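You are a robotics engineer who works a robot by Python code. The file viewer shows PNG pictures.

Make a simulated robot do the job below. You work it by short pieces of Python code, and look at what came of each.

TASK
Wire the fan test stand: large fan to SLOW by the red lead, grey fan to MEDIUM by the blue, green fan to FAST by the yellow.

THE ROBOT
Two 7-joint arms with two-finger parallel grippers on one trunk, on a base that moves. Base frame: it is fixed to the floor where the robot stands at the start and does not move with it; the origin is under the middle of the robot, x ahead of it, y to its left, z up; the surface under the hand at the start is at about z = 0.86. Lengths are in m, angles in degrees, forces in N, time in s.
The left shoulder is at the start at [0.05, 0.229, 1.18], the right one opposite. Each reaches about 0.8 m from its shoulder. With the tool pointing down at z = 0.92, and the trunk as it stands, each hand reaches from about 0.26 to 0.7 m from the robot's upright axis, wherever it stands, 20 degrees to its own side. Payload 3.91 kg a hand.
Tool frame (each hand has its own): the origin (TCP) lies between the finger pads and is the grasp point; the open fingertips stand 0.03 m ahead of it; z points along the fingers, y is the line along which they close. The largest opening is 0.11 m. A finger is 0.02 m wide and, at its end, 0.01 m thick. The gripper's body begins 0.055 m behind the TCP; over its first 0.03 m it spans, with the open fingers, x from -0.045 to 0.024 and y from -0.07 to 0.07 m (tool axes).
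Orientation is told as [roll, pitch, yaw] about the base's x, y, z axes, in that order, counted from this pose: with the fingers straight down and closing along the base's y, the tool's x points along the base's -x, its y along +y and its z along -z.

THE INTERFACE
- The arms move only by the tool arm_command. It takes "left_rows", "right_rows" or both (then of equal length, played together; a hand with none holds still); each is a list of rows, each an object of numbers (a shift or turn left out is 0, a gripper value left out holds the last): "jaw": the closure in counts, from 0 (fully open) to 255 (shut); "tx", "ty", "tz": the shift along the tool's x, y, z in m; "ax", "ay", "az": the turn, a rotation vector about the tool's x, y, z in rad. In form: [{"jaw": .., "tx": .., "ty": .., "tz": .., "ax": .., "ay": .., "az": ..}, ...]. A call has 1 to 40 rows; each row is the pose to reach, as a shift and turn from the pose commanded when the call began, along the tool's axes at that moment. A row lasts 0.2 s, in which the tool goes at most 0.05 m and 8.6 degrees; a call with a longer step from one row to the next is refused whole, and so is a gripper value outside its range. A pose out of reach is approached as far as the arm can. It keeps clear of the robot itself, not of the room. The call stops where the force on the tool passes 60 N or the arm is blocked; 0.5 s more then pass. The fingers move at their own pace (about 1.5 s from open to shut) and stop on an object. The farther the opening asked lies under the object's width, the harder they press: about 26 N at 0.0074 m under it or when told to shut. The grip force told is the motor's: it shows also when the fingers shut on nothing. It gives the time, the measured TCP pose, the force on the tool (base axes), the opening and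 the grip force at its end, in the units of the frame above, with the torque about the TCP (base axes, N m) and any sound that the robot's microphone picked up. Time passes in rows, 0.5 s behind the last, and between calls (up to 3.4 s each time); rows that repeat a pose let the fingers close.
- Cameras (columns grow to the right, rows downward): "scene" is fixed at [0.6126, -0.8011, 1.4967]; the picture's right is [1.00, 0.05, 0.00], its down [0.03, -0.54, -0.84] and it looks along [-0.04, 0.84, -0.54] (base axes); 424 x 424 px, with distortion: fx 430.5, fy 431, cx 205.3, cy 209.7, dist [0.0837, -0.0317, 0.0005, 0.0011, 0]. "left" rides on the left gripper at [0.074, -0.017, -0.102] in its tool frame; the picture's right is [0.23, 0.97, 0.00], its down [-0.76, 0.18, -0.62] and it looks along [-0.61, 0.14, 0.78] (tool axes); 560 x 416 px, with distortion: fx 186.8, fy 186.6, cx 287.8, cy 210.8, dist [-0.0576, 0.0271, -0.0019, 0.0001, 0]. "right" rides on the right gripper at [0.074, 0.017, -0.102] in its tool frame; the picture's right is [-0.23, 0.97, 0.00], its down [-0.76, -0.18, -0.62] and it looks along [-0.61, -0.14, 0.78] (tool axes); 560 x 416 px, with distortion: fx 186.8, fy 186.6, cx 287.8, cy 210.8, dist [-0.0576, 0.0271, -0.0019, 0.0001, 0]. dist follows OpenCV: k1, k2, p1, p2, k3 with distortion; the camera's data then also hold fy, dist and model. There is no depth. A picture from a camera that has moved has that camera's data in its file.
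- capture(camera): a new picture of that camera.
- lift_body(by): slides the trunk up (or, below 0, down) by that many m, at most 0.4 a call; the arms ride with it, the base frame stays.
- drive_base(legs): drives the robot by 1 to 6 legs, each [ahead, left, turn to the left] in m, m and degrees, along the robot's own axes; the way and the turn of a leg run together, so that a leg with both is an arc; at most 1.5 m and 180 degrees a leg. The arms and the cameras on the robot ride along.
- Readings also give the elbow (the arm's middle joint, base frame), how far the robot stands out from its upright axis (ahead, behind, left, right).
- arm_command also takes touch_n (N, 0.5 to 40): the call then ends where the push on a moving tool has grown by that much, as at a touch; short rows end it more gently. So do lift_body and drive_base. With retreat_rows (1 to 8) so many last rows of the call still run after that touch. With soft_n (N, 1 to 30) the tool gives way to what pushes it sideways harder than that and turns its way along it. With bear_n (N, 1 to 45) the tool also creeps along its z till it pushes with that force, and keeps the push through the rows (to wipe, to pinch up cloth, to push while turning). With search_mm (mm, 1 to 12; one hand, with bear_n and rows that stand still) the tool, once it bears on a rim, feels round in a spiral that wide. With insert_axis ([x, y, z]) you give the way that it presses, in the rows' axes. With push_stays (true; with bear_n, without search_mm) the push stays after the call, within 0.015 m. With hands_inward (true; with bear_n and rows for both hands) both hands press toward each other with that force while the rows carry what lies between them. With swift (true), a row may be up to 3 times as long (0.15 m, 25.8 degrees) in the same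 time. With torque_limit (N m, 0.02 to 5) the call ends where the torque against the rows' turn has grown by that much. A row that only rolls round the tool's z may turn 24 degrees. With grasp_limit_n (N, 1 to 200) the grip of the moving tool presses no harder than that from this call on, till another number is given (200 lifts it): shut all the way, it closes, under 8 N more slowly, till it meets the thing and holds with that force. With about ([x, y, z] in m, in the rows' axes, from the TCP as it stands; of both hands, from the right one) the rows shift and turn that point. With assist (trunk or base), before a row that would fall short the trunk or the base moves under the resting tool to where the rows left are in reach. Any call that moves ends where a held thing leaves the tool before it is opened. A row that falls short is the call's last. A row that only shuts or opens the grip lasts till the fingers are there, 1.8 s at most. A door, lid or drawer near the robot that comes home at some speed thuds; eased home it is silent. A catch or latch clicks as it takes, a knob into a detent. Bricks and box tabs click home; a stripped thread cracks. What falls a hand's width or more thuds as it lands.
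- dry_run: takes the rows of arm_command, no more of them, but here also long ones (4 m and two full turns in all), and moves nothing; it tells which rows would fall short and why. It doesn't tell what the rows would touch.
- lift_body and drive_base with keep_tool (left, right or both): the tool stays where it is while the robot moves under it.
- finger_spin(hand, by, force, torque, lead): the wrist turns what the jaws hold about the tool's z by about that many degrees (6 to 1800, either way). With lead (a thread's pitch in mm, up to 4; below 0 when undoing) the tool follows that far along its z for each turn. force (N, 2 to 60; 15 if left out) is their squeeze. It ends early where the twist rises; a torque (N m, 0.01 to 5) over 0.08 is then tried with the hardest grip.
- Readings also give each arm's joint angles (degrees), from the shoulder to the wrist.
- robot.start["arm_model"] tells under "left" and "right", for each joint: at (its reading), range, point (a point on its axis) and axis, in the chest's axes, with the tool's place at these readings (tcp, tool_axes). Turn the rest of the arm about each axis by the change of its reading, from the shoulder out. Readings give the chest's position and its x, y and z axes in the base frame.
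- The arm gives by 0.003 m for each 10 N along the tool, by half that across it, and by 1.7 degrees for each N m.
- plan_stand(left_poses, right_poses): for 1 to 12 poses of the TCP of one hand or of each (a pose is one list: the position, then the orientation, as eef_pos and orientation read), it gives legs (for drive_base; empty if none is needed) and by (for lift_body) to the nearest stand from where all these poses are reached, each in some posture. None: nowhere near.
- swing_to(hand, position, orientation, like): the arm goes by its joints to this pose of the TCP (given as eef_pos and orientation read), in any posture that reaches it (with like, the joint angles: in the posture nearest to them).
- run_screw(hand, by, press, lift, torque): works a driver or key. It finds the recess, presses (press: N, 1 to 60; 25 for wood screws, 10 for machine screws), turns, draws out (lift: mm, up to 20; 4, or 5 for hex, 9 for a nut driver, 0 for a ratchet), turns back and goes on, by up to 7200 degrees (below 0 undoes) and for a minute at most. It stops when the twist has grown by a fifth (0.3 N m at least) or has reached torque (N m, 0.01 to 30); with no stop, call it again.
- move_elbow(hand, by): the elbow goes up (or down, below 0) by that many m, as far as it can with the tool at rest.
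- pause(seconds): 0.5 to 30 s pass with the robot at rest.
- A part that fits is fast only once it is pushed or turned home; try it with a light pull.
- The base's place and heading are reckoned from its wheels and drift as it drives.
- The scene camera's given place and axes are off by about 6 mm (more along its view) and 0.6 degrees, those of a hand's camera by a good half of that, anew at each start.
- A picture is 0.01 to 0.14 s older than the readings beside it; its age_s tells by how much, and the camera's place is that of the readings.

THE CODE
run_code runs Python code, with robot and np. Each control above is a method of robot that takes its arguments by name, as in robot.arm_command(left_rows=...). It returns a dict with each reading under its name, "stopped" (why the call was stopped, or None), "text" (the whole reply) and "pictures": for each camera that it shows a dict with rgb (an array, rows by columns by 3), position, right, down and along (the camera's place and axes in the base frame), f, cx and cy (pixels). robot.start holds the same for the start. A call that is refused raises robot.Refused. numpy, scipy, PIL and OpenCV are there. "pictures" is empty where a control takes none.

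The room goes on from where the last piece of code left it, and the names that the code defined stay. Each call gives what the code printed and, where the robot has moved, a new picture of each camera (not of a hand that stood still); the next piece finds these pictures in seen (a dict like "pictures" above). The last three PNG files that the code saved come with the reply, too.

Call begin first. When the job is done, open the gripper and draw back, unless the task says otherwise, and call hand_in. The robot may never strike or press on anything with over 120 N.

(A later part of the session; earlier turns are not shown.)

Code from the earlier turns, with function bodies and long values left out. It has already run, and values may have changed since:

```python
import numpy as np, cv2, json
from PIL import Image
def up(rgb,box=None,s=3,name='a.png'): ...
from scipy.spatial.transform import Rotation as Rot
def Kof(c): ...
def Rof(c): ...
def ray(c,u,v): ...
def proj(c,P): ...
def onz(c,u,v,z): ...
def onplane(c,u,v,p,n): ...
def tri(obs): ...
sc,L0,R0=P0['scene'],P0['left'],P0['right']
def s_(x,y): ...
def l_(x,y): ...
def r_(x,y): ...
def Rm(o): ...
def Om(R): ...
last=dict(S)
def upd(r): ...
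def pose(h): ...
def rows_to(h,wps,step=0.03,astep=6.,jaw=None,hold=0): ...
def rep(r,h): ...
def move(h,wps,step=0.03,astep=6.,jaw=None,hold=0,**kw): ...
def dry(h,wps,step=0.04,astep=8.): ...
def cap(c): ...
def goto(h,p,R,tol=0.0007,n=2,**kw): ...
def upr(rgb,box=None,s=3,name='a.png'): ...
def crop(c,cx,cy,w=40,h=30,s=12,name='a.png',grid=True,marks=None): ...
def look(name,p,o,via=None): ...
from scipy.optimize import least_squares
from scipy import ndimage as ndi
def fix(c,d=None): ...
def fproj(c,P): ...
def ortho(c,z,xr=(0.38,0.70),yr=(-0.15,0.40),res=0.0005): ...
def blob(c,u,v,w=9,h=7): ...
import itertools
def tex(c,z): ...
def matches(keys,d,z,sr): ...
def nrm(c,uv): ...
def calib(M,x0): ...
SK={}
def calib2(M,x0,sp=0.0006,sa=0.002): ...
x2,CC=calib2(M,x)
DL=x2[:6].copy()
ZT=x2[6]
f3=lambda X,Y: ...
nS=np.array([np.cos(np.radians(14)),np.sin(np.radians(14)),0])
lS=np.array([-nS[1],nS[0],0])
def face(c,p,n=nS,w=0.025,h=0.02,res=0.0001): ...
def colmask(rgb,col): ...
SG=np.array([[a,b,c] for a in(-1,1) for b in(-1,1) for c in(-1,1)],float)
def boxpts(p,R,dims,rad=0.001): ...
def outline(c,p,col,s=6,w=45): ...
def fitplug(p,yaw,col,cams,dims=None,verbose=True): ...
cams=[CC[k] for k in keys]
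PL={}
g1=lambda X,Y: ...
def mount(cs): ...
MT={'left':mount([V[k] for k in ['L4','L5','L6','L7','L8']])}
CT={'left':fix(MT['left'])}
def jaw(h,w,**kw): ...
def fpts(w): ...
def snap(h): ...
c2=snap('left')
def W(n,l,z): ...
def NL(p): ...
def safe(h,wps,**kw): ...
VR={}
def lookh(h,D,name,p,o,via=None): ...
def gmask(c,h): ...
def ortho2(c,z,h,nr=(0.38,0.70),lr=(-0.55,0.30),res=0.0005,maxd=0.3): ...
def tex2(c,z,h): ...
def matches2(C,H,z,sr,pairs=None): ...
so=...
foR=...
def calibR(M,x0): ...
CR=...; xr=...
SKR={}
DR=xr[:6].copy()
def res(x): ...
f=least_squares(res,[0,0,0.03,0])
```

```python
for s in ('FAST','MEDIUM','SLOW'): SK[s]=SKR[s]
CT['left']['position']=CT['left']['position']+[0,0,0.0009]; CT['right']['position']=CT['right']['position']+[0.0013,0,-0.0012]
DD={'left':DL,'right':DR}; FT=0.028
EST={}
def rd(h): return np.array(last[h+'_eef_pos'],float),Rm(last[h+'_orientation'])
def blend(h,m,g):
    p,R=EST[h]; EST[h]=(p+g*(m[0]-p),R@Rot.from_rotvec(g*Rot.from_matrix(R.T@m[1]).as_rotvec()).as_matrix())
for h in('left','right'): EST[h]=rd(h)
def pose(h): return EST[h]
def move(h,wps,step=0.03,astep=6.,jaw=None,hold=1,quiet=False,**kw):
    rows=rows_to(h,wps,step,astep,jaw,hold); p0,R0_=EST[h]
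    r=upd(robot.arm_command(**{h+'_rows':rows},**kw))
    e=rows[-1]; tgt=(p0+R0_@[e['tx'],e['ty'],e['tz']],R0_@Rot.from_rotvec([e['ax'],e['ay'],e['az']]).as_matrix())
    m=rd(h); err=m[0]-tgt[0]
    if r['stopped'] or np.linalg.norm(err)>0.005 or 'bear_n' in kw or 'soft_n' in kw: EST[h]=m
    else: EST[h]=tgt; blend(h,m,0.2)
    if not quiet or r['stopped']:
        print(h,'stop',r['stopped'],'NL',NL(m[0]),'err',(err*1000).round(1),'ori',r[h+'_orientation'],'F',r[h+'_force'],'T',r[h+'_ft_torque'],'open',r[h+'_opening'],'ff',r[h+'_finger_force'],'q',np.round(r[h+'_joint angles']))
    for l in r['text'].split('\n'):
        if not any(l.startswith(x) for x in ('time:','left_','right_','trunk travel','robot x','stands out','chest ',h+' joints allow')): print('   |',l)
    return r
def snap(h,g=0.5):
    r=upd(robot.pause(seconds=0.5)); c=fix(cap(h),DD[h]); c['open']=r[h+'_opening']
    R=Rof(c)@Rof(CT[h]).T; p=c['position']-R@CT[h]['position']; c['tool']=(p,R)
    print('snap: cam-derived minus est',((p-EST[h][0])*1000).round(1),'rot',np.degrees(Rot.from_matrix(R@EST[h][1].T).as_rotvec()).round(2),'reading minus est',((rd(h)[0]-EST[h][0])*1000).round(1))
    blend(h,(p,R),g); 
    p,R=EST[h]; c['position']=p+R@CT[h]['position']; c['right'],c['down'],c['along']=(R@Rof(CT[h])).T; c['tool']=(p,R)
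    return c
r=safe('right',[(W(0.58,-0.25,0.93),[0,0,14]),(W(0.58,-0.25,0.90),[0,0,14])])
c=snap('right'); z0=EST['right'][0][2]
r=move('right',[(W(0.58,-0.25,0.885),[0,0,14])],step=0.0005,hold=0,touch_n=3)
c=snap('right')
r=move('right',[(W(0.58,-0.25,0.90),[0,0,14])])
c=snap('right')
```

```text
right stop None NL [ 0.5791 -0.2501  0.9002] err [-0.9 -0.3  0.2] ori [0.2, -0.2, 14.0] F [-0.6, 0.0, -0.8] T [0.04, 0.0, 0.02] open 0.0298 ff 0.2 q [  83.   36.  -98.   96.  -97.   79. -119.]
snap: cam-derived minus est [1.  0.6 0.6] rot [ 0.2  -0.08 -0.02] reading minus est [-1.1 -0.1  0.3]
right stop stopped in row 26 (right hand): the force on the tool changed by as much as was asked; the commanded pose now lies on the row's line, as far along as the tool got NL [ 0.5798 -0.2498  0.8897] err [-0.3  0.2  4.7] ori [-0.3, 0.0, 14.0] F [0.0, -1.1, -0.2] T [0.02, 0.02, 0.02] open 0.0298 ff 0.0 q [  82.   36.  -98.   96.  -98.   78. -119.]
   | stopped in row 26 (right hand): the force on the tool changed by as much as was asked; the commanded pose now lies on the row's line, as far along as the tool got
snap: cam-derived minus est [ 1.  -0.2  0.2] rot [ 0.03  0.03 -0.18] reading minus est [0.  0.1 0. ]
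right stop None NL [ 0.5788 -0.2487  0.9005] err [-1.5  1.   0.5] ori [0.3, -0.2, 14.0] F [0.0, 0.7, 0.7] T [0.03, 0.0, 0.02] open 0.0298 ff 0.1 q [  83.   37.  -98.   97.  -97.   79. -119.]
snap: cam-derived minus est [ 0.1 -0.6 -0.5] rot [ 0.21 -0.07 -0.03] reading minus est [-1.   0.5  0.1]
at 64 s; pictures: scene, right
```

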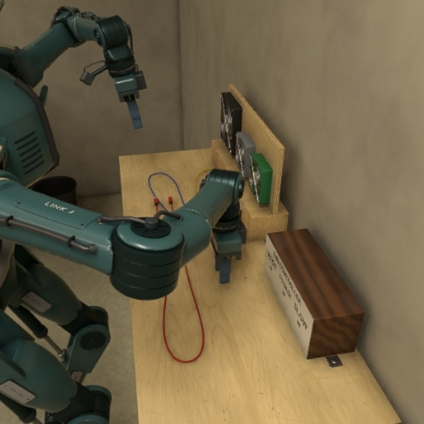

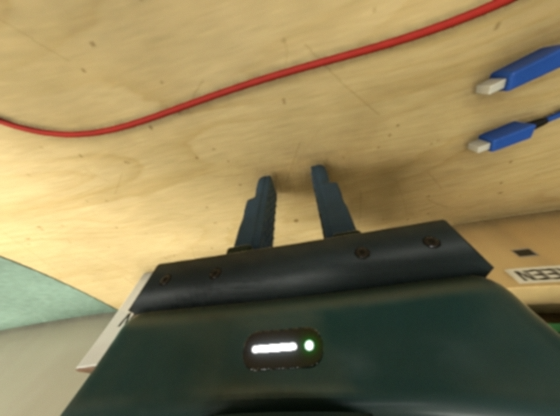

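```python
def colmask(rgb,col):
    h=cv2.cvtColor(rgb,cv2.COLOR_RGB2HSV).astype(float); H,Sx,Vx=h[...,0],h[...,1],h[...,2]
    r,g,b=[rgb[...,i].astype(float) for i in range(3)]
    if col=='y': return (Sx>190)&(H>16)&(H<32)&(Vx>60)
    if col=='b': return (b>r+14)&(b>g+8)&(b>1.35*r)
    if col=='r': return (r>1.75*g)&(r>1.6*b)&(r>45)
DIM=np.array([0.0202,0.0088,0.0132])
for n in ('b1','b2','r1','r2'):
    print(n,end=' '); fitplug(np.r_[PL[n][:2],ZT+0.007],np.degrees(PL[n][3]),n[0],cams)
def wire(c,p,R,dims=None,name='a.png',w=45,h=35,s=12,extra=None,tip=True):
    dims=DIM if dims is None else dims
    u,v=fproj(c,p)[0]; a=crop(c,u,v,w,h,s,None); x0=int(round(u-w));y0=int(round(v-h))
    bx=[(p,dims)]
    if tip: bx.append((p+R[:,0]*(dims[0]/2+TIP[0]/2),TIP if dims[1]<dims[2] else TIP[[0,2,1]]))
    for pp,dd in bx:
        q=(fproj(c,(SG*dd/2)@R.T+pp)-[x0,y0]+.5)*s
        for i in range(8):
            for j in range(i):
                if np.abs(SG[i]-SG[j]).sum()==2: cv2.line(a,tuple(q[i].astype(int)),tuple(q[j].astype(int)),(0,255,0),1)
    if extra is not None:
        for u,v in fproj(c,extra): cv2.drawMarker(a,(int((u-x0+.5)*s),int((v-y0+.5)*s)),(255,0,255),cv2.MARKER_CROSS,12,1)
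    if name: Image.fromarray(a).save(name)
    return a
TIP=np.array([0.007,0.005,0.0095])
def Rp(yaw,pitch=0,roll=0): return Rot.from_euler('xyz',[roll,pitch,yaw],degrees=True).as_matrix()
r=safe('right',[(W(0.58,-0.25,0.94),[0,0,14]),([0.5497,0.0286,0.94],[0,0,-62]),([0.5497,0.0286,0.915],[0,0,-62])],jaw=255*(1-0.026/0.11))
c=snap('right')
wire(c,np.array([0.5497,0.0286,ZT+0.0066]),Rp(-62))
x=PL['y1']; wire(CC['L3'],x[:3],Rp(*np.degrees(x[3:6])),name='b.png');
```

```text
b1 b 4 p [0.5496 0.0286 0.8723] yaw,pitch,roll [-60.8  14.6  -3.1] dims [0.0198 0.0079 0.0093] med 0.34
b2 b 6 p [0.5847 0.047  0.8701] yaw,pitch,roll [-57.6   7.8  -6.8] dims [0.0205 0.0087 0.0124] med 0.52
r1 r 1 p [0.4432 0.1986 0.8359] yaw,pitch,roll [106.6  -0.7  -1.1] dims [0.0223 0.0098 0.0189] med 0.07
r2 r 1 p [0.4761 0.1929 0.8803] yaw,pitch,roll [104.1   1.1  -3.3] dims [0.0186 0.0087 0.0122] med 0.08
right stop None NL [ 0.5388 -0.1049  0.9137] err [-1.5  0.  -1.3] ori [-0.3, -0.1, -62.0] F [-0.4, 0.7, -0.1] T [-0.01, 0.03, -0.02] open 0.0259 ff 0.0 q [ 82.  15. -95.  93. -98.  84. -26.]
snap: cam-derived minus est [-1.3 -0.2 -0. ] rot [-0.16 -0.19  0.24] reading minus est [-1.2 -0.1 -0.5]
at 68 s; pictures: scene, right, a.png, b.png
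```

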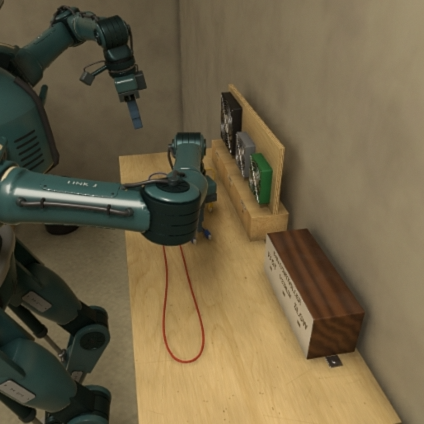

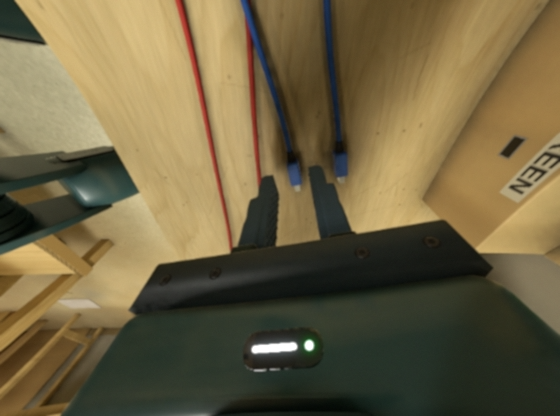

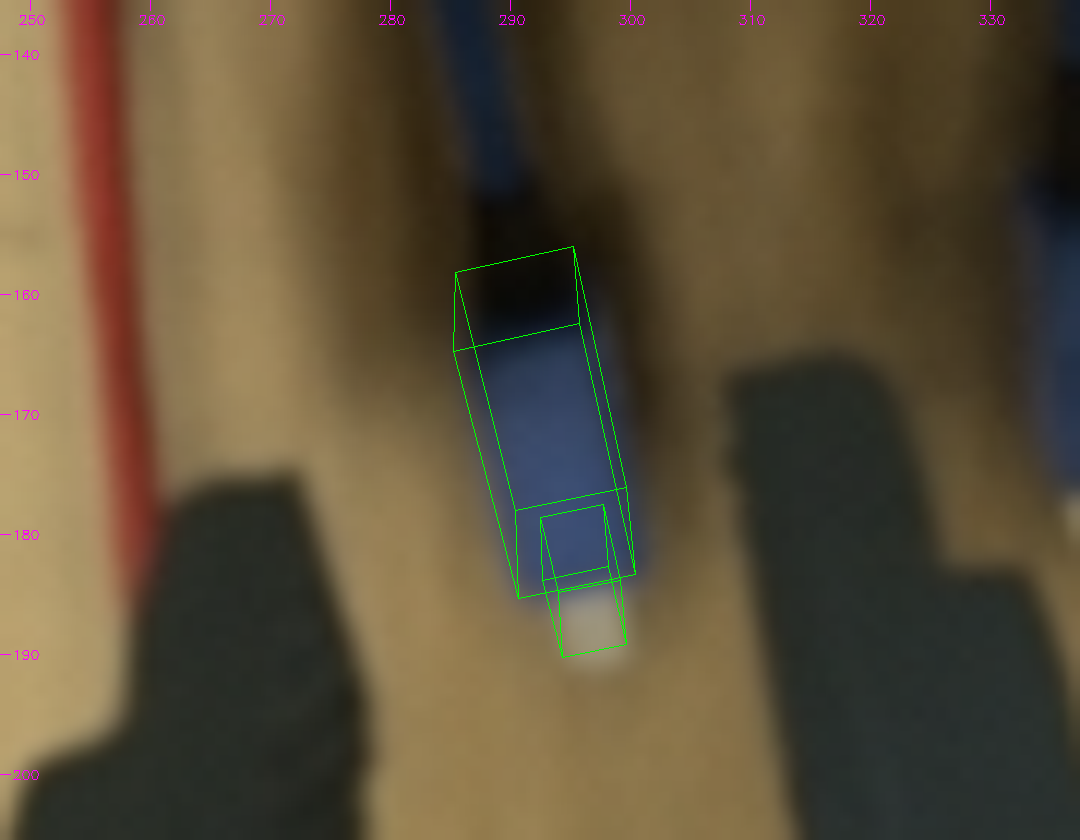

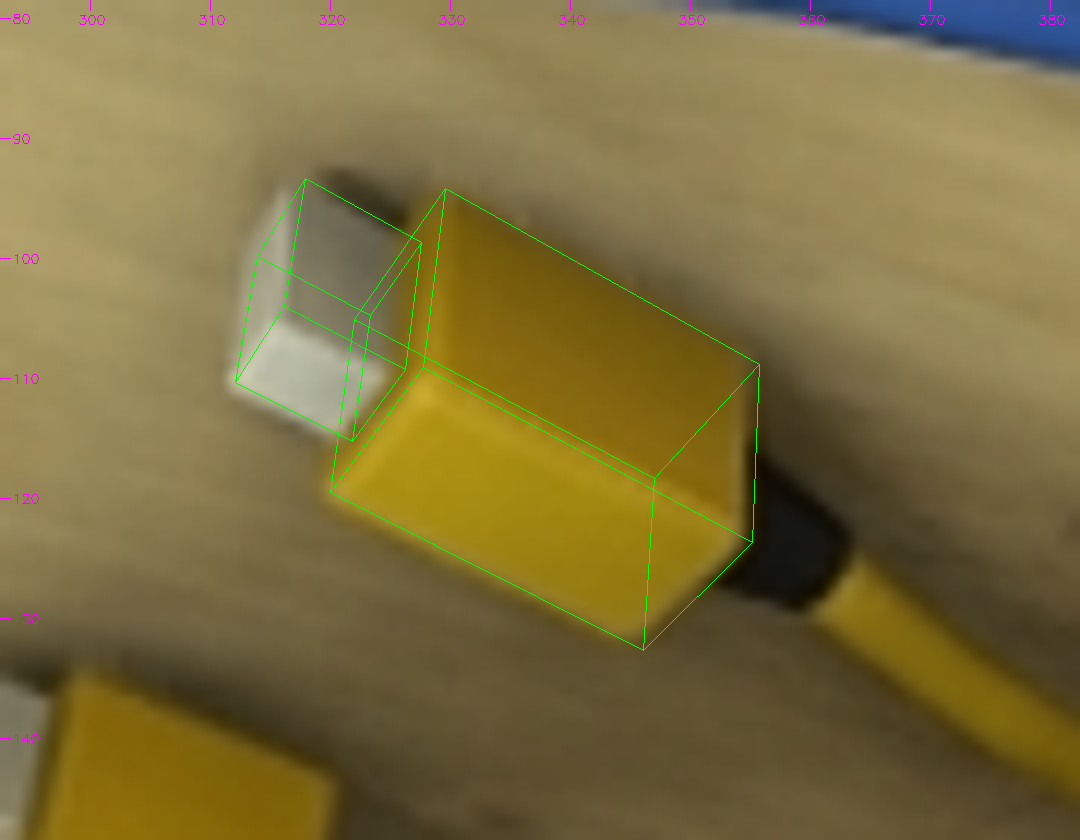

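```python
def J(w): return float(np.clip(255*(1-w/0.11),0,255))
def grip(h,**kw):
    r=upd(robot.arm_command(**{h+'_rows':[{'jaw':255.},{'jaw':255.},{'jaw':255.}]},**kw)); print('grip',r[h+'_opening'],r[h+'_finger_force'],r[h+'_force'],r['stopped']); return r
r=move('right',[([0.5497,0.0286,0.8995],[0,0,-61])],step=0.005)
grip('right')
r=move('right',[([0.5497,0.0286,0.935],[0,0,-61])],step=0.01)
c=snap('right'); crop(c,295,160,60,50,8,'a.png');
```

```text
right stop None NL [ 0.5402 -0.1041  0.8998] err [-0.4  1.1  0.3] ori [0.1, -0.2, -61.3] F [0.8, -0.3, -0.7] T [0.03, -0.05, -0.02] open 0.0259 ff 0.0 q [ 81.  15. -96.  92. -99.  82. -27.]
grip 0.009 26.1 [-0.4, -0.9, 0.2] None
right stop None NL [ 0.5378 -0.1061  0.9356] err [-2.2 -1.4  0.6] ori [0.3, 0.2, -61.3] F [0.3, -0.5, -1.0] T [-0.01, 0.01, -0.01] open 0.009 ff 26.3 q [ 84.  16. -94.  95. -96.  85. -26.]
snap: cam-derived minus est [-0.8 -1.1 -0.1] rot [ 0.26 -0.04 -0.21] reading minus est [-1.6 -1.   0.4]
at 72 s; pictures: scene, right, a.png
```

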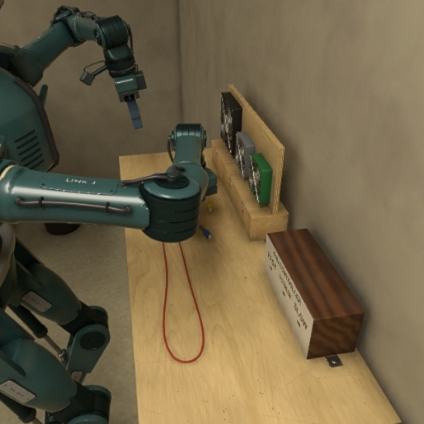

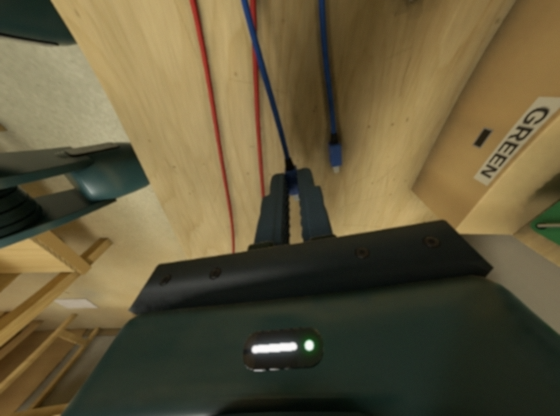

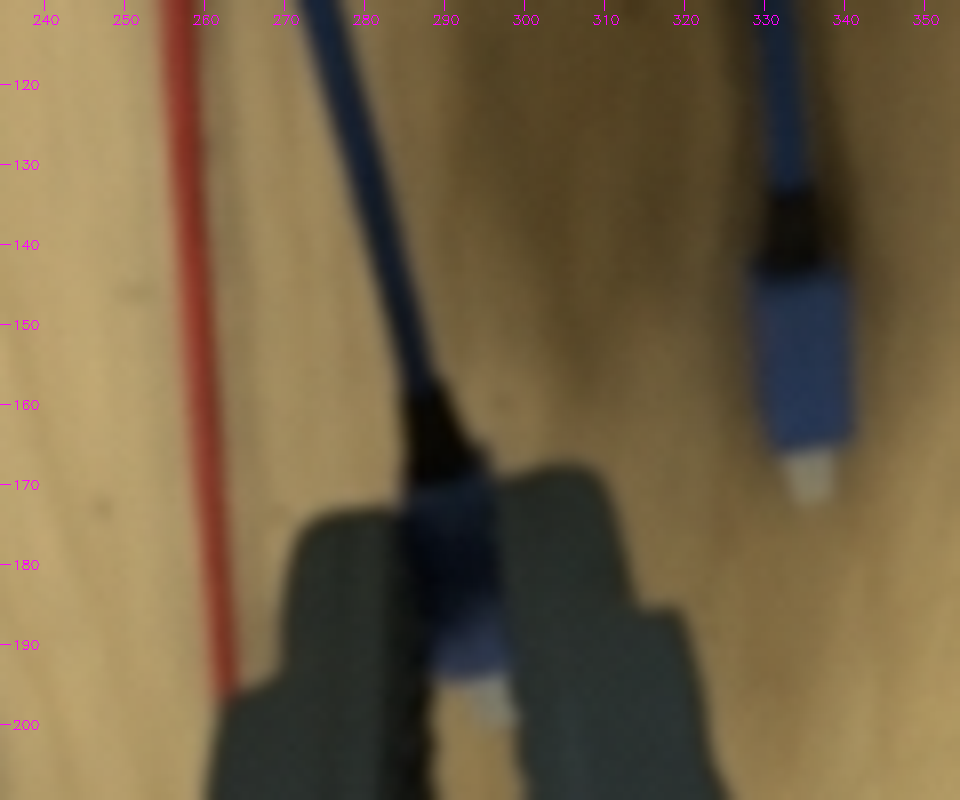

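```python
def at_tip(P,o,off=(0,0,FT)):
    R=Rm(o) if np.array(o).shape==(3,) else o
    return (np.array(P)-R@np.array(off),R)
r=safe('right',[(W(0.54,-0.12,0.97),[0,0,-55]),(W(0.585,-0.28,0.96),[0,0,0]),at_tip(W(0.59,-0.29,0.90),[0,0,14])],step=0.02,astep=5)
r=safe('right',[at_tip(W(0.59,-0.29,0.89),[45,0,14])],step=0.02,astep=5)
c=snap('right'); cl=snap('left')
crop(cl,230,130,200,90,3,'a.png');
```

```text
right stop None NL [ 0.5931 -0.2889  0.9277] err [ 2.8  1.9 -0.3] ori [-0.3, 0.4, 13.9] F [0.5, -0.5, -0.2] T [-0.03, -0.01, 0.02] open 0.009 ff 26.2 q [  84.   41.  -94.   95.  -95.   83. -126.]
right stop None NL [ 0.5911 -0.3089  0.91  ] err [0.9 1.2 0.2] ori [44.9, -0.1, 14.1] F [0.1, 0.8, -0.1] T [-0.01, -0.01, -0.02] open 0.009 ff 26.2 q [  65.   57.  -79.   88.  -59.   61. -165.]
snap: cam-derived minus est [ 1.5  0.9 -2.3] rot [-0.15 -0.07  0.13] reading minus est [ 0.7  0.7 -0.2]
snap: cam-derived minus est [-1.1 -1.   0.9] rot [0.02 0.15 0.15] reading minus est [0. 0. 0.]
at 79 s; pictures: scene, right, a.png
```

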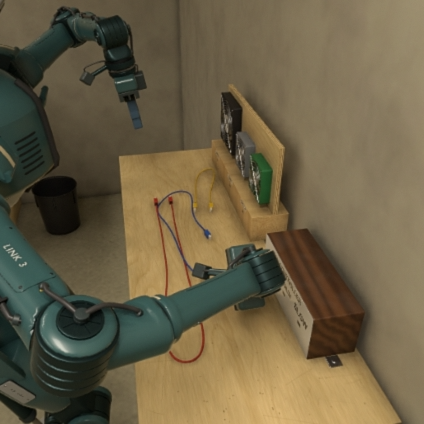

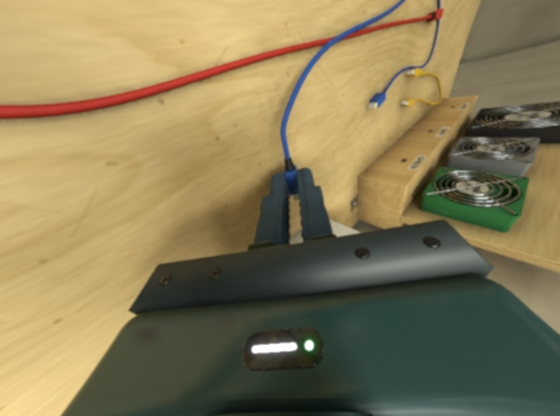

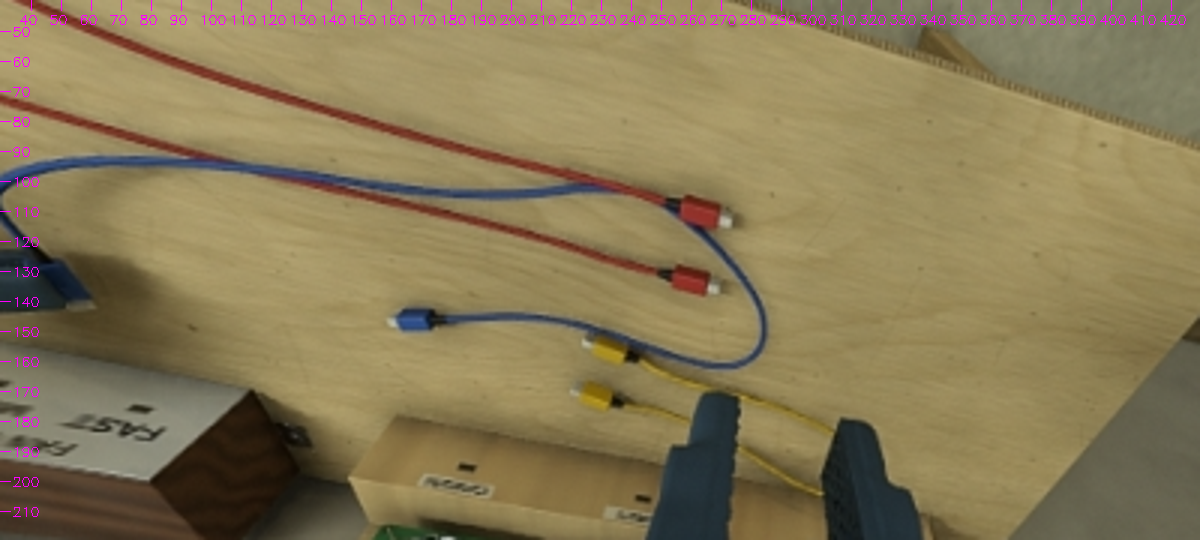

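```python
r=move('right',[at_tip(W(0.59,-0.29,ZT+0.016),[45,0,14])],step=0.01)
r=move('right',[at_tip(W(0.59,-0.29,ZT+0.005),[45,0,14])],step=0.0005,hold=0,touch_n=2.5)
p,R=pose('right'); print('tip centre height',(p+R@[0,0,FT])[2]-ZT)
c=snap('right'); crop(c,295,170,50,40,8,'a.png'); cl=snap('left'); crop(cl,55,130,40,30,10,'b.png');
```

```text
right stop None NL [ 0.591  -0.3094  0.8982] err [0.9 0.7 0.6] ori [45.1, 0.1, 14.2] F [-0.2, -0.2, 0.0] T [0.0, 0.02, 0.01] open 0.009 ff 25.8 q [  63.   56.  -79.   86.  -59.   60. -167.]
right stop stopped in row 18 (right hand): the force on the tool changed by as much as was asked; the commanded pose now lies on the row's line, as far along as the tool got NL [ 0.5906 -0.3086  0.8916] err [0.3 1.3 5. ] ori [45.2, 0.3, 14.1] F [0.1, 0.0, 0.7] T [0.02, 0.02, 0.0] open 0.009 ff 26.6 q [  63.   56.  -79.   86.  -59.   60. -168.]
   | stopped in row 18 (right hand): the force on the tool changed by as much as was asked; the commanded pose now lies on the row's line, as far along as the tool got
tip centre height 0.010109728667776596
snap: cam-derived minus est [ 0.5 -1.  -1.5] rot [ 0.05 -0.05  0.12] reading minus est [ 0.  -0.1  0. ]
snap: cam-derived minus est [-0.5 -0.5  0.4] rot [0.01 0.07 0.08] reading minus est [ 0.4  0.5 -0.4]
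at 85 s; pictures: scene, right, a.png, b.png
```

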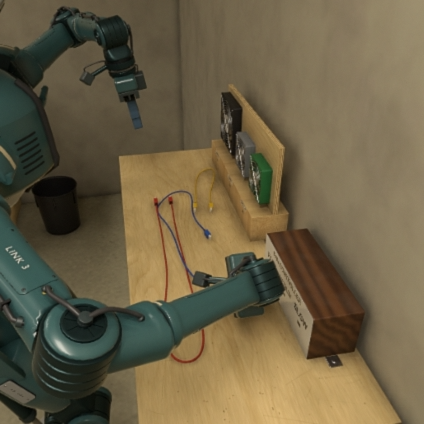

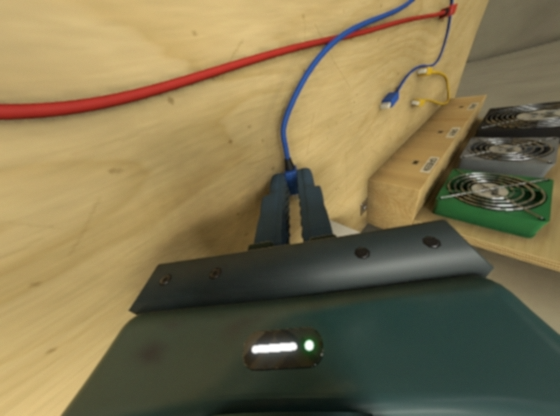

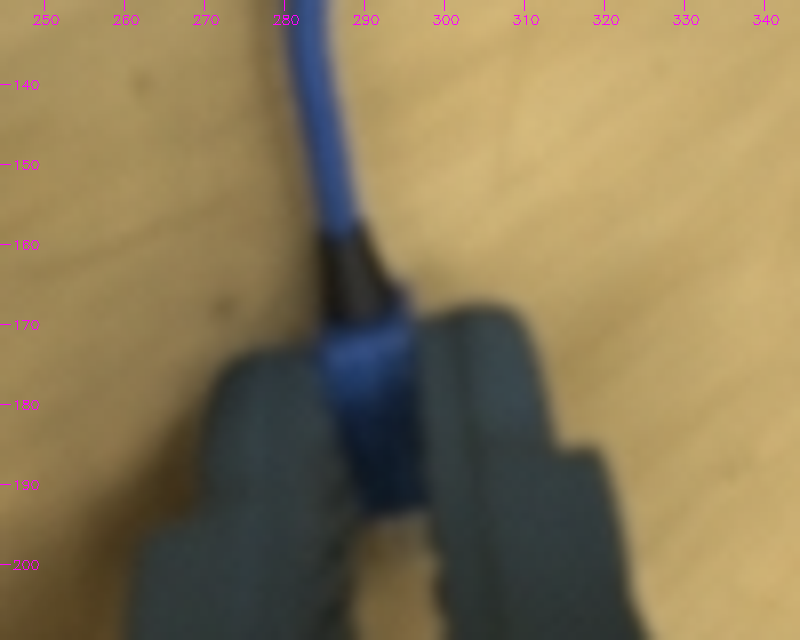

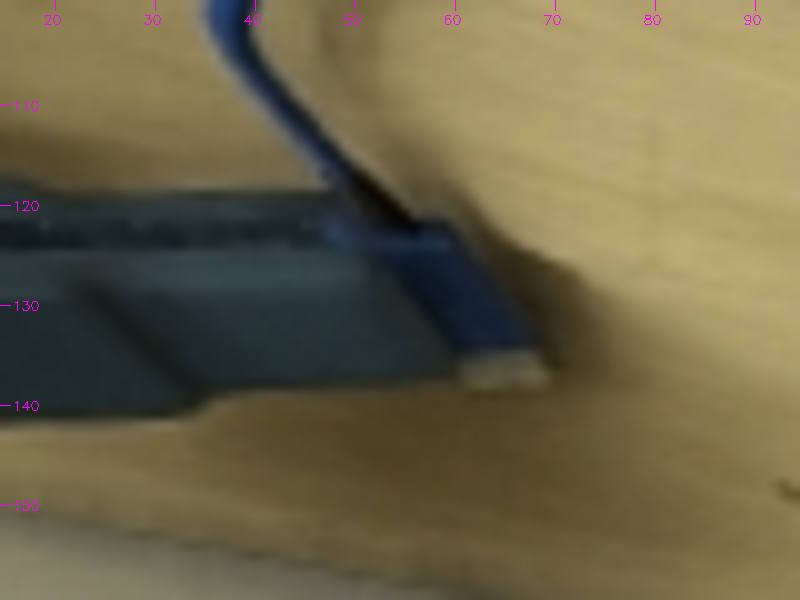

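```python
p,R=pose('right')
r=move('right',[(p+[0,0,0.0015],R)],jaw=J(0.0125),hold=3)
c=snap('right',0.2); a1=crop(c,295,170,50,40,6,None); cl=snap('left',0.2); b1=crop(cl,55,130,50,40,6,None)
p,R=pose('right')
r=move('right',[(p-lS*0.02,R)],step=0.002,hold=2)
c=snap('right',0.2); a2=crop(c,295,170,50,40,6,None); cl=snap('left',0.2); b2=crop(cl,55,130,50,40,6,None)
Image.fromarray(np.vstack([np.hstack([a1,b1]),np.hstack([a2,b2])])).save('a.png')
```

```text
right stop None NL [ 0.5888 -0.31    0.8938] err [-1.7 -1.3  1.5] ori [45.2, 0.1, 14.2] F [0.5, 0.5, 0.4] T [0.01, -0.04, -0.01] open 0.0126 ff 0.0 q [  63.   56.  -79.   86.  -59.   60. -167.]
snap: cam-derived minus est [-0.1  0.6 -0.3] rot [ 0.1  -0.03 -0.01] reading minus est [-1.3 -1.   1.2]
snap: cam-derived minus est [-0.3 -0.2  0.2] rot [-0.    0.03  0.04] reading minus est [ 0.7  0.7 -0.7]
right stop None NL [ 0.5891 -0.329   0.8934] err [-1.3 -0.   0.8] ori [45.0, 0.1, 14.1] F [0.5, 0.0, 0.3] T [0.03, -0.01, -0.01] open 0.0131 ff 0.0 q [  62.   58.  -78.   85.  -58.   62. -170.]
snap: cam-derived minus est [-0.   0.5 -0.8] rot [-0.06 -0.02  0.05] reading minus est [-1.1 -0.   0.7]
snap: cam-derived minus est [-0.2 -0.2  0.2] rot [0.   0.03 0.03] reading minus est [ 0.9  0.8 -0.7]
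at 91 s; pictures: scene, right, a.png
```

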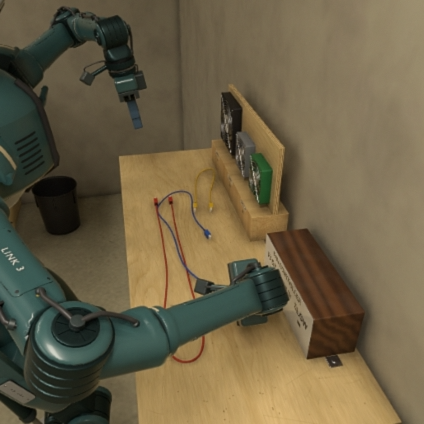

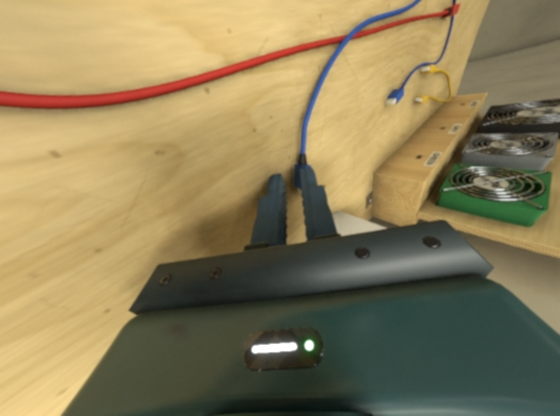

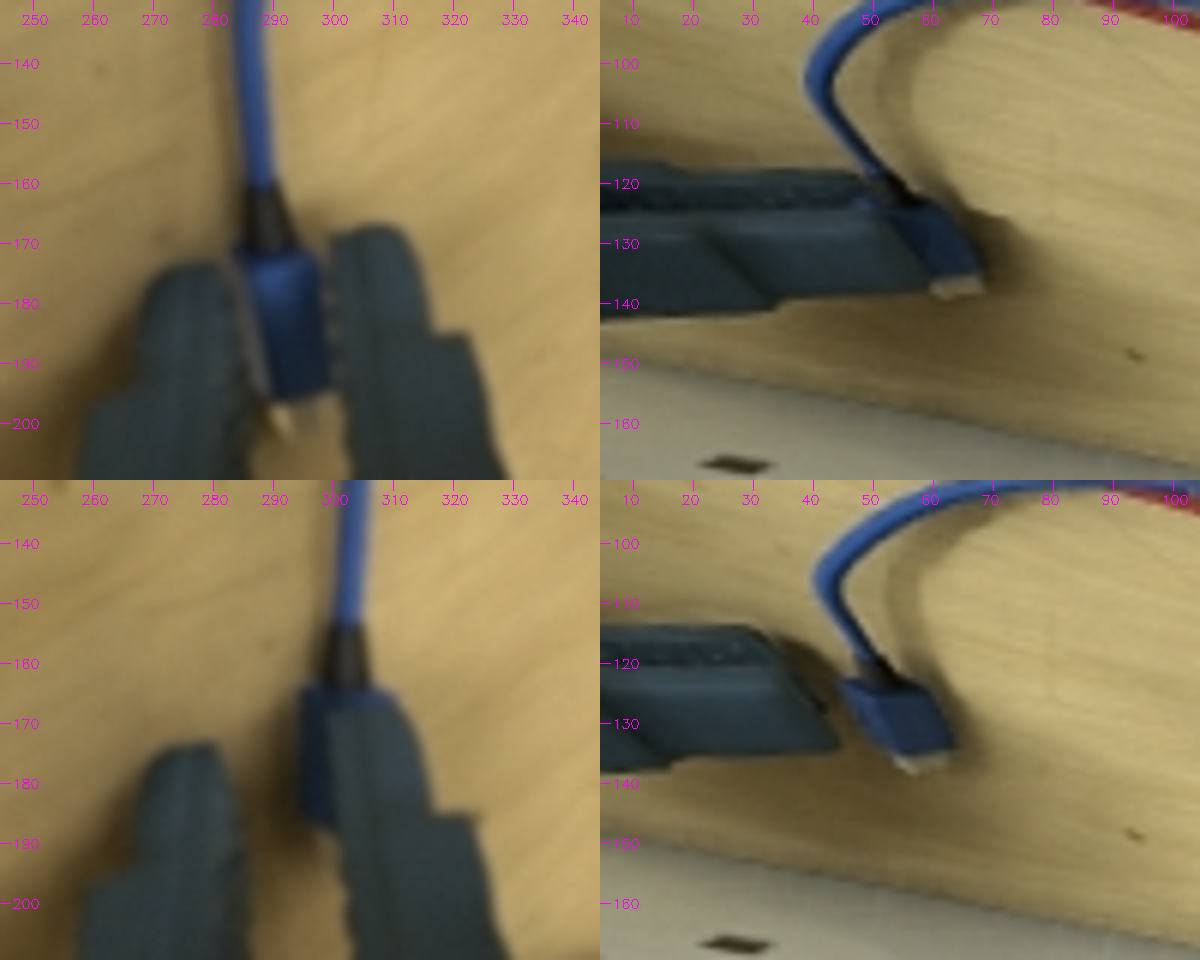

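```python
p,R=pose('right')
r=safe('right',[(p+[0,0,0.03],R),at_tip(W(0.59,-0.30,0.90),[0,-20,5])],jaw=J(0.04))
c=snap('right'); a1=crop(c,*fproj(c,W(0.59,-0.29,0.868))[0],40,40,8,None)
r=safe('right',[(W(0.56,-0.33,0.97),[0,-20,5]),at_tip(W(0.61,-0.255,0.91),[0,-30,70])])
c2=snap('right'); a2=crop(c2,*fproj(c2,W(0.59,-0.29,0.868))[0],40,40,8,None)
Image.fromarray(np.hstack([a1,a2])).save('a.png')
x=fitplug(W(0.59,-0.29,0.868),5,'b',[c,c2],dims=DIM); print(NL(x[:3]))
```

```text
right stop None NL [ 0.5802 -0.2983  0.9282] err [-0.4  0.1  1.9] ori [-0.2, -20.1, 4.9] F [-0.6, 0.1, -0.1] T [0.0, 0.0, 0.0] open 0.0399 ff 0.0 q [  81.   49.  -94.  114. -120.   78. -102.]
snap: cam-derived minus est [ 1.9 -0.9 -0.1] rot [-0.06 -0.18 -0.02] reading minus est [-0.2  0.5  1.7]
right hand would fall short: row 11 (row 11: joint 7 at its end (1 is at the shoulder); short by 0.009 m and 7.0 degrees; another posture of the arm reaches the last pose; with assist the robot looks for a place from which the rows are in reach)
Traceback (most recent call last):
  File "code27", line 5, in <module>
    r=safe('right',[(W(0.56,-0.33,0.97),[0,-20,5]),at_tip(W(0.61,-0.255,0.91),[0,-30,70])])
  File "code18", line 7, in safe
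    if 'every row is in reach' not in t: print(t); raise RuntimeError('reach')
                                                   ^^^^^^^^^^^^^^^^^^^^^^^^^^^
RuntimeError: reach
at 94 s; pictures: scene, right
```

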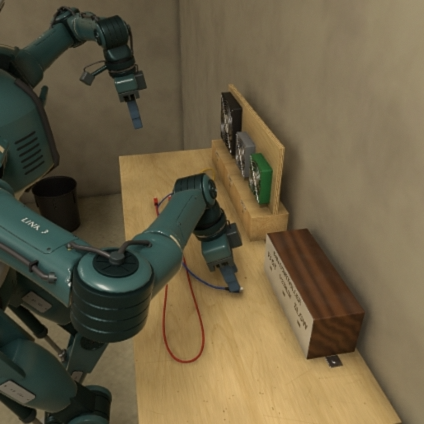

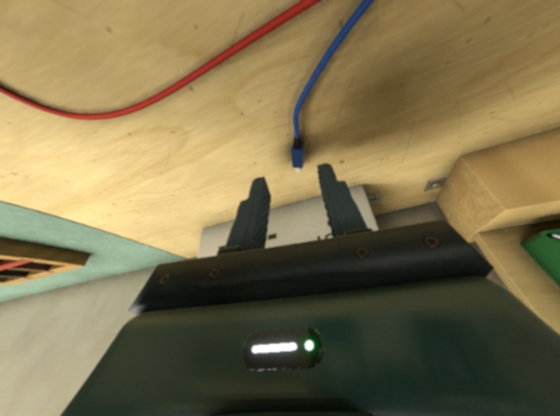

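```python
r=safe('right',[at_tip(W(0.62,-0.28,0.905),[0,-35,-40])])
c2=snap('right'); a2=crop(c2,*fproj(c2,W(0.59,-0.29,0.868))[0],40,40,8,None)
Image.fromarray(np.hstack([a1,a2])).save('a.png')
def outline(c,p,col,s=6,w=35):
    u,v=fproj(c,p)[0]
    if not(8<u<552 and 8<v<250): return None
    x0=int(u)-w;y0=int(v)-w
    a=np.array(Image.fromarray(c['rgb']).crop((x0,y0,x0+2*w,y0+2*w)).resize((2*w*s,2*w*s),Image.BICUBIC))
    m=colmask(a,col); m=ndi.binary_closing(m,iterations=4); m=ndi.binary_fill_holes(m)
    lab,n=ndi.label(m); k=lab[w*s,w*s]
    if k==0: return None
    cs,_=cv2.findContours((lab==k).astype(np.uint8),cv2.RETR_EXTERNAL,cv2.CHAIN_APPROX_NONE); q=cs[0][:,0].astype(float)
    return (q+.5)/s-.5+[x0,y0]
x=fitplug(W(0.59,-0.29,0.868),5,'b',[c,c2],dims=DIM); print(NL(x[:3]))
R_=Rp(*np.degrees(x[3:6])); Image.fromarray(np.hstack([wire(q,x[:3],R_,name=None,w=25,h=25) for q in (c,c2)])).save('b.png')
```

```text
right stop None NL [ 0.6105 -0.2661  0.9281] err [-0.3  0.9  0.2] ori [0.0, -35.1, -40.2] F [0.6, 0.8, -0.5] T [0.01, -0.01, -0.01] open 0.0399 ff 0.0 q [  79.   28.  -94.   99. -130.  104.  -55.]
snap: cam-derived minus est [-0.1 -0.4 -1. ] rot [-0.08  0.12 -0.19] reading minus est [-0.2  0.4  0.3]
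b 2 p [ 0.6486 -0.1416  0.8699] yaw,pitch,roll [ -7.1  34.4 -15.7] dims [0.022 0.012 0.012] med 0.83
[ 0.595  -0.2943  0.8699]
at 96 s; pictures: scene, right, a.png, b.png
```

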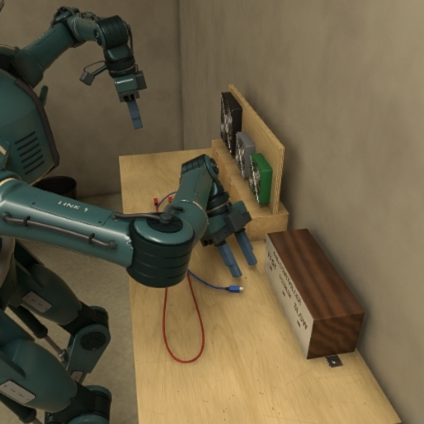

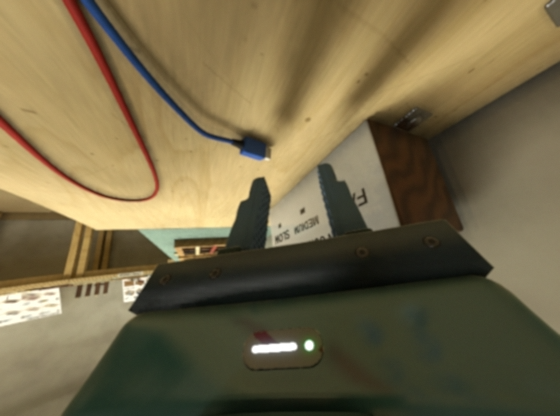

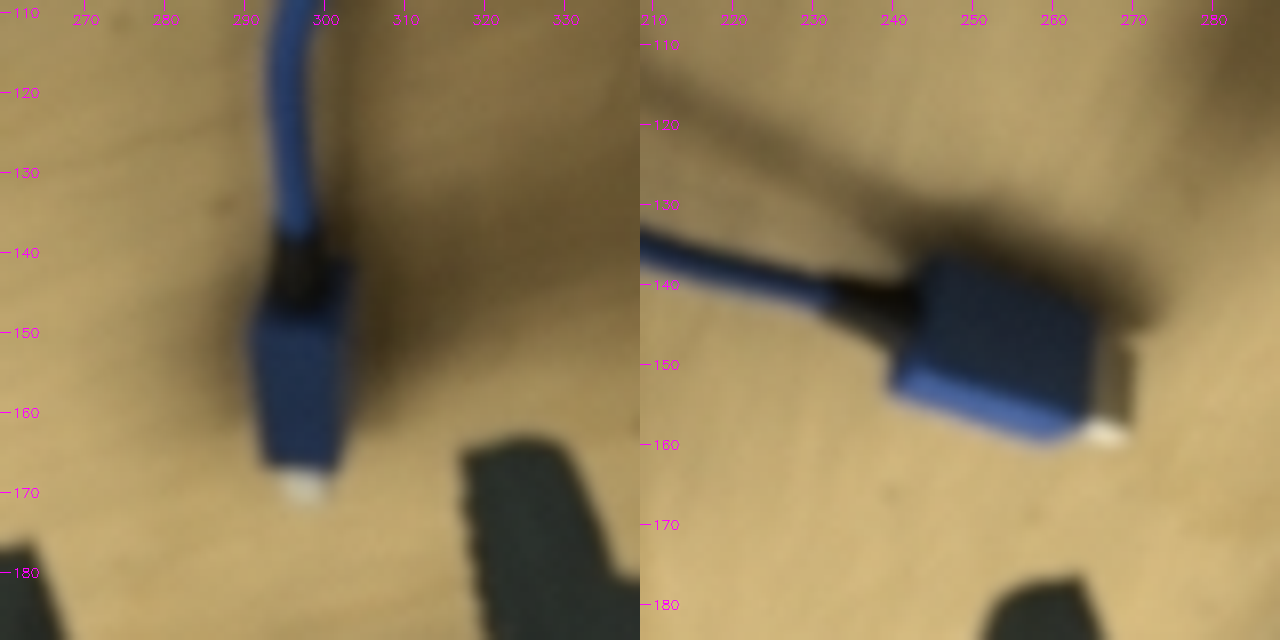

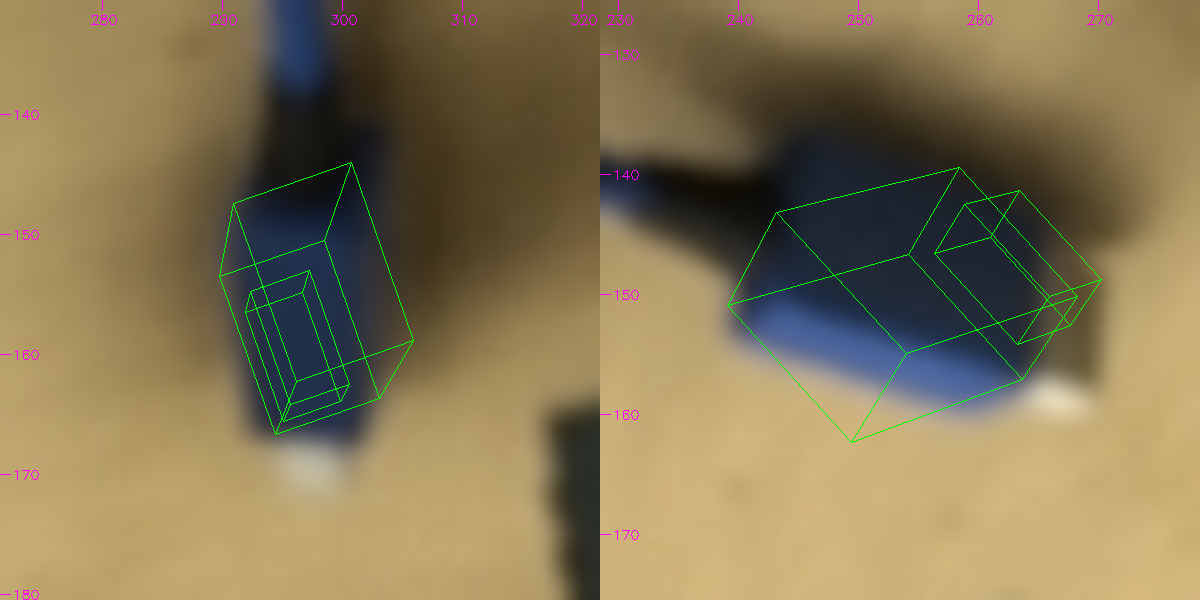

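```python
AR=np.array([-0.0032,0,-0.007]); PIT=-30
def recv_pose(P,Rpl,back=0.):
    R=Rpl@Rm([0,PIT,0]); return (P+Rpl@AR-R[:,2]*(FT+back),R)
def give_pose(P,Rpl,g,a=0.022,w=0.0046,back=0.):
    R=Rpl@Rm([90 if g=='right' else -90,0,0]); return (P+Rpl[:,0]*a+R[:,2]*(w-FT-back),R)
def Rho(g,yaw=14,roll=45): return Rp(yaw,0,-roll if g=='right' else roll)
def test(h,wps,lbl=''):
    t=robot.dry_run(**{h+'_rows':rows_to(h,wps,0.06,12.)})['text']; print(lbl,h,t)
for l in(-0.2,-0.25,-0.3): test('left',[(W(0.44,0.0,1.0),[0,0,-50]),(W(0.44,l,0.892),[0,0,-76])],l)
for P in (W(0.52,-0.12,0.98),):
    for g,rc in(('left','right'),('right','left')):
        test(g,[give_pose(P,Rho(g),g)],'give'); test(rc,[recv_pose(P,Rho(g))],'recv')
test('left',[(W(0.512,0.1,0.892),[0,0,102])],'r2')
test('right',[(W(0.5,0,1.0),[0,0,30]),(W(0.472,0.1,0.892),[0,0,104])],'r1')
for s in SK:
    h='left' if s in('GREEN','GREY','LARGE') else 'right'
    test(h,[recv_pose(SK[s]-nS*0.01,Rp(14))],s)
a_=onz(c,296.5,149,ZT+0.0135);b_=onz(c,297,167,ZT+0.0135);print(NL(a_),NL(b_),np.degrees(np.arctan2(*(b_-a_)[1::-1])))
```

```text
-0.2 left every row is in reach
-0.25 left every row is in reach
-0.3 left left hand would fall short: row 12 (row 12: the arm would meet the other arm; short by 0.023 m and 2.0 degrees; the last pose is in reach with the trunk moved by 0.05 m; with assist the robot looks for a place from which the rows are in reach)
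give left every row is in reach
recv right every row is in reach
give right every row is in reach
recv left every row is in reach
r2 left every row is in reach
r1 right right hand would fall short: row 12, 13, 14 (row 12: the arm would meet the other arm; short by 0.008 m and 4.0 degrees; the last pose is in reach with the trunk moved by 0.05 m; with assist the robot looks for a place from which the rows are in reach)
GREEN left every row is in reach
GREY left every row is in reach
LARGE left every row is in reach
FAST right every row is in reach
MEDIUM right every row is in reach
SLOW right every row is in reach
[ 0.5827 -0.2915  0.8753] [ 0.6025 -0.2979  0.8753] -4.033496557987646
at 96 s; pictures: scene
```

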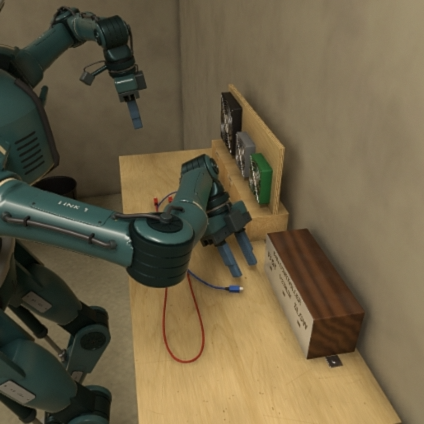

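```python
def topmap(c,name='a.png',z=None,nr=(0.34,0.72),lr=(-0.58,0.36),res=0.0007):
    z=ZT+0.004 if z is None else z
    ns=np.arange(nr[1],nr[0],-res); ls=np.arange(lr[1],lr[0],-res); N,L=np.meshgrid(ns,ls,indexing='ij')
    P=N.reshape(-1,1)*nS+L.reshape(-1,1)*lS+[0,0,z]; uv=fproj(c,P).astype(np.float32)
    a=cv2.remap(c['rgb'],uv[:,0].reshape(N.shape),uv[:,1].reshape(N.shape),cv2.INTER_CUBIC)
    st=0.05 if res>0.0003 else 0.01
    for n in np.arange(np.ceil(nr[0]/st)*st,nr[1],st):
        y=int((nr[1]-n)/res); cv2.putText(a,'%.2f'%n,(2,y+4),0,0.4,(255,0,255),1)
        for l in np.arange(np.ceil(lr[0]/st)*st,lr[1],st):
            x=int((lr[1]-l)/res); cv2.circle(a,(x,y),1,(255,0,255),-1); cv2.putText(a,'%.2f'%l,(x-16,12),0,0.4,(255,0,255),1)
    if name: Image.fromarray(a).save(name)
    return a
r=safe('right',[(W(0.56,-0.29,0.96),[0,-10,-4]),at_tip(W(0.5926,-0.2947,0.89),[0,0,-4])],jaw=J(0.03))
c=snap('right'); cl=snap('left')
topmap(cl); wire(c,W(0.5926,-0.2947,ZT+0.007),Rp(-4),name='b.png',w=35,h=30);
```

```text
right stop None NL [ 0.5914 -0.2944  0.9202] err [-1.2 -0.   2.2] ori [0.1, 0.1, -4.0] F [0.5, 0.2, 1.2] T [0.02, -0.01, -0.01] open 0.0297 ff 0.2 q [  78.   42.  -86.   95.  -99.   86. -109.]
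snap: cam-derived minus est [0.6 1.1 0.9] rot [ 0.13 -0.1   0.02] reading minus est [-1.  -0.1  1.7]
snap: cam-derived minus est [-0.2 -0.2  0.1] rot [0.   0.02 0.02] reading minus est [ 0.9  0.8 -0.7]
at 100 s; pictures: scene, right, a.png, b.png
```

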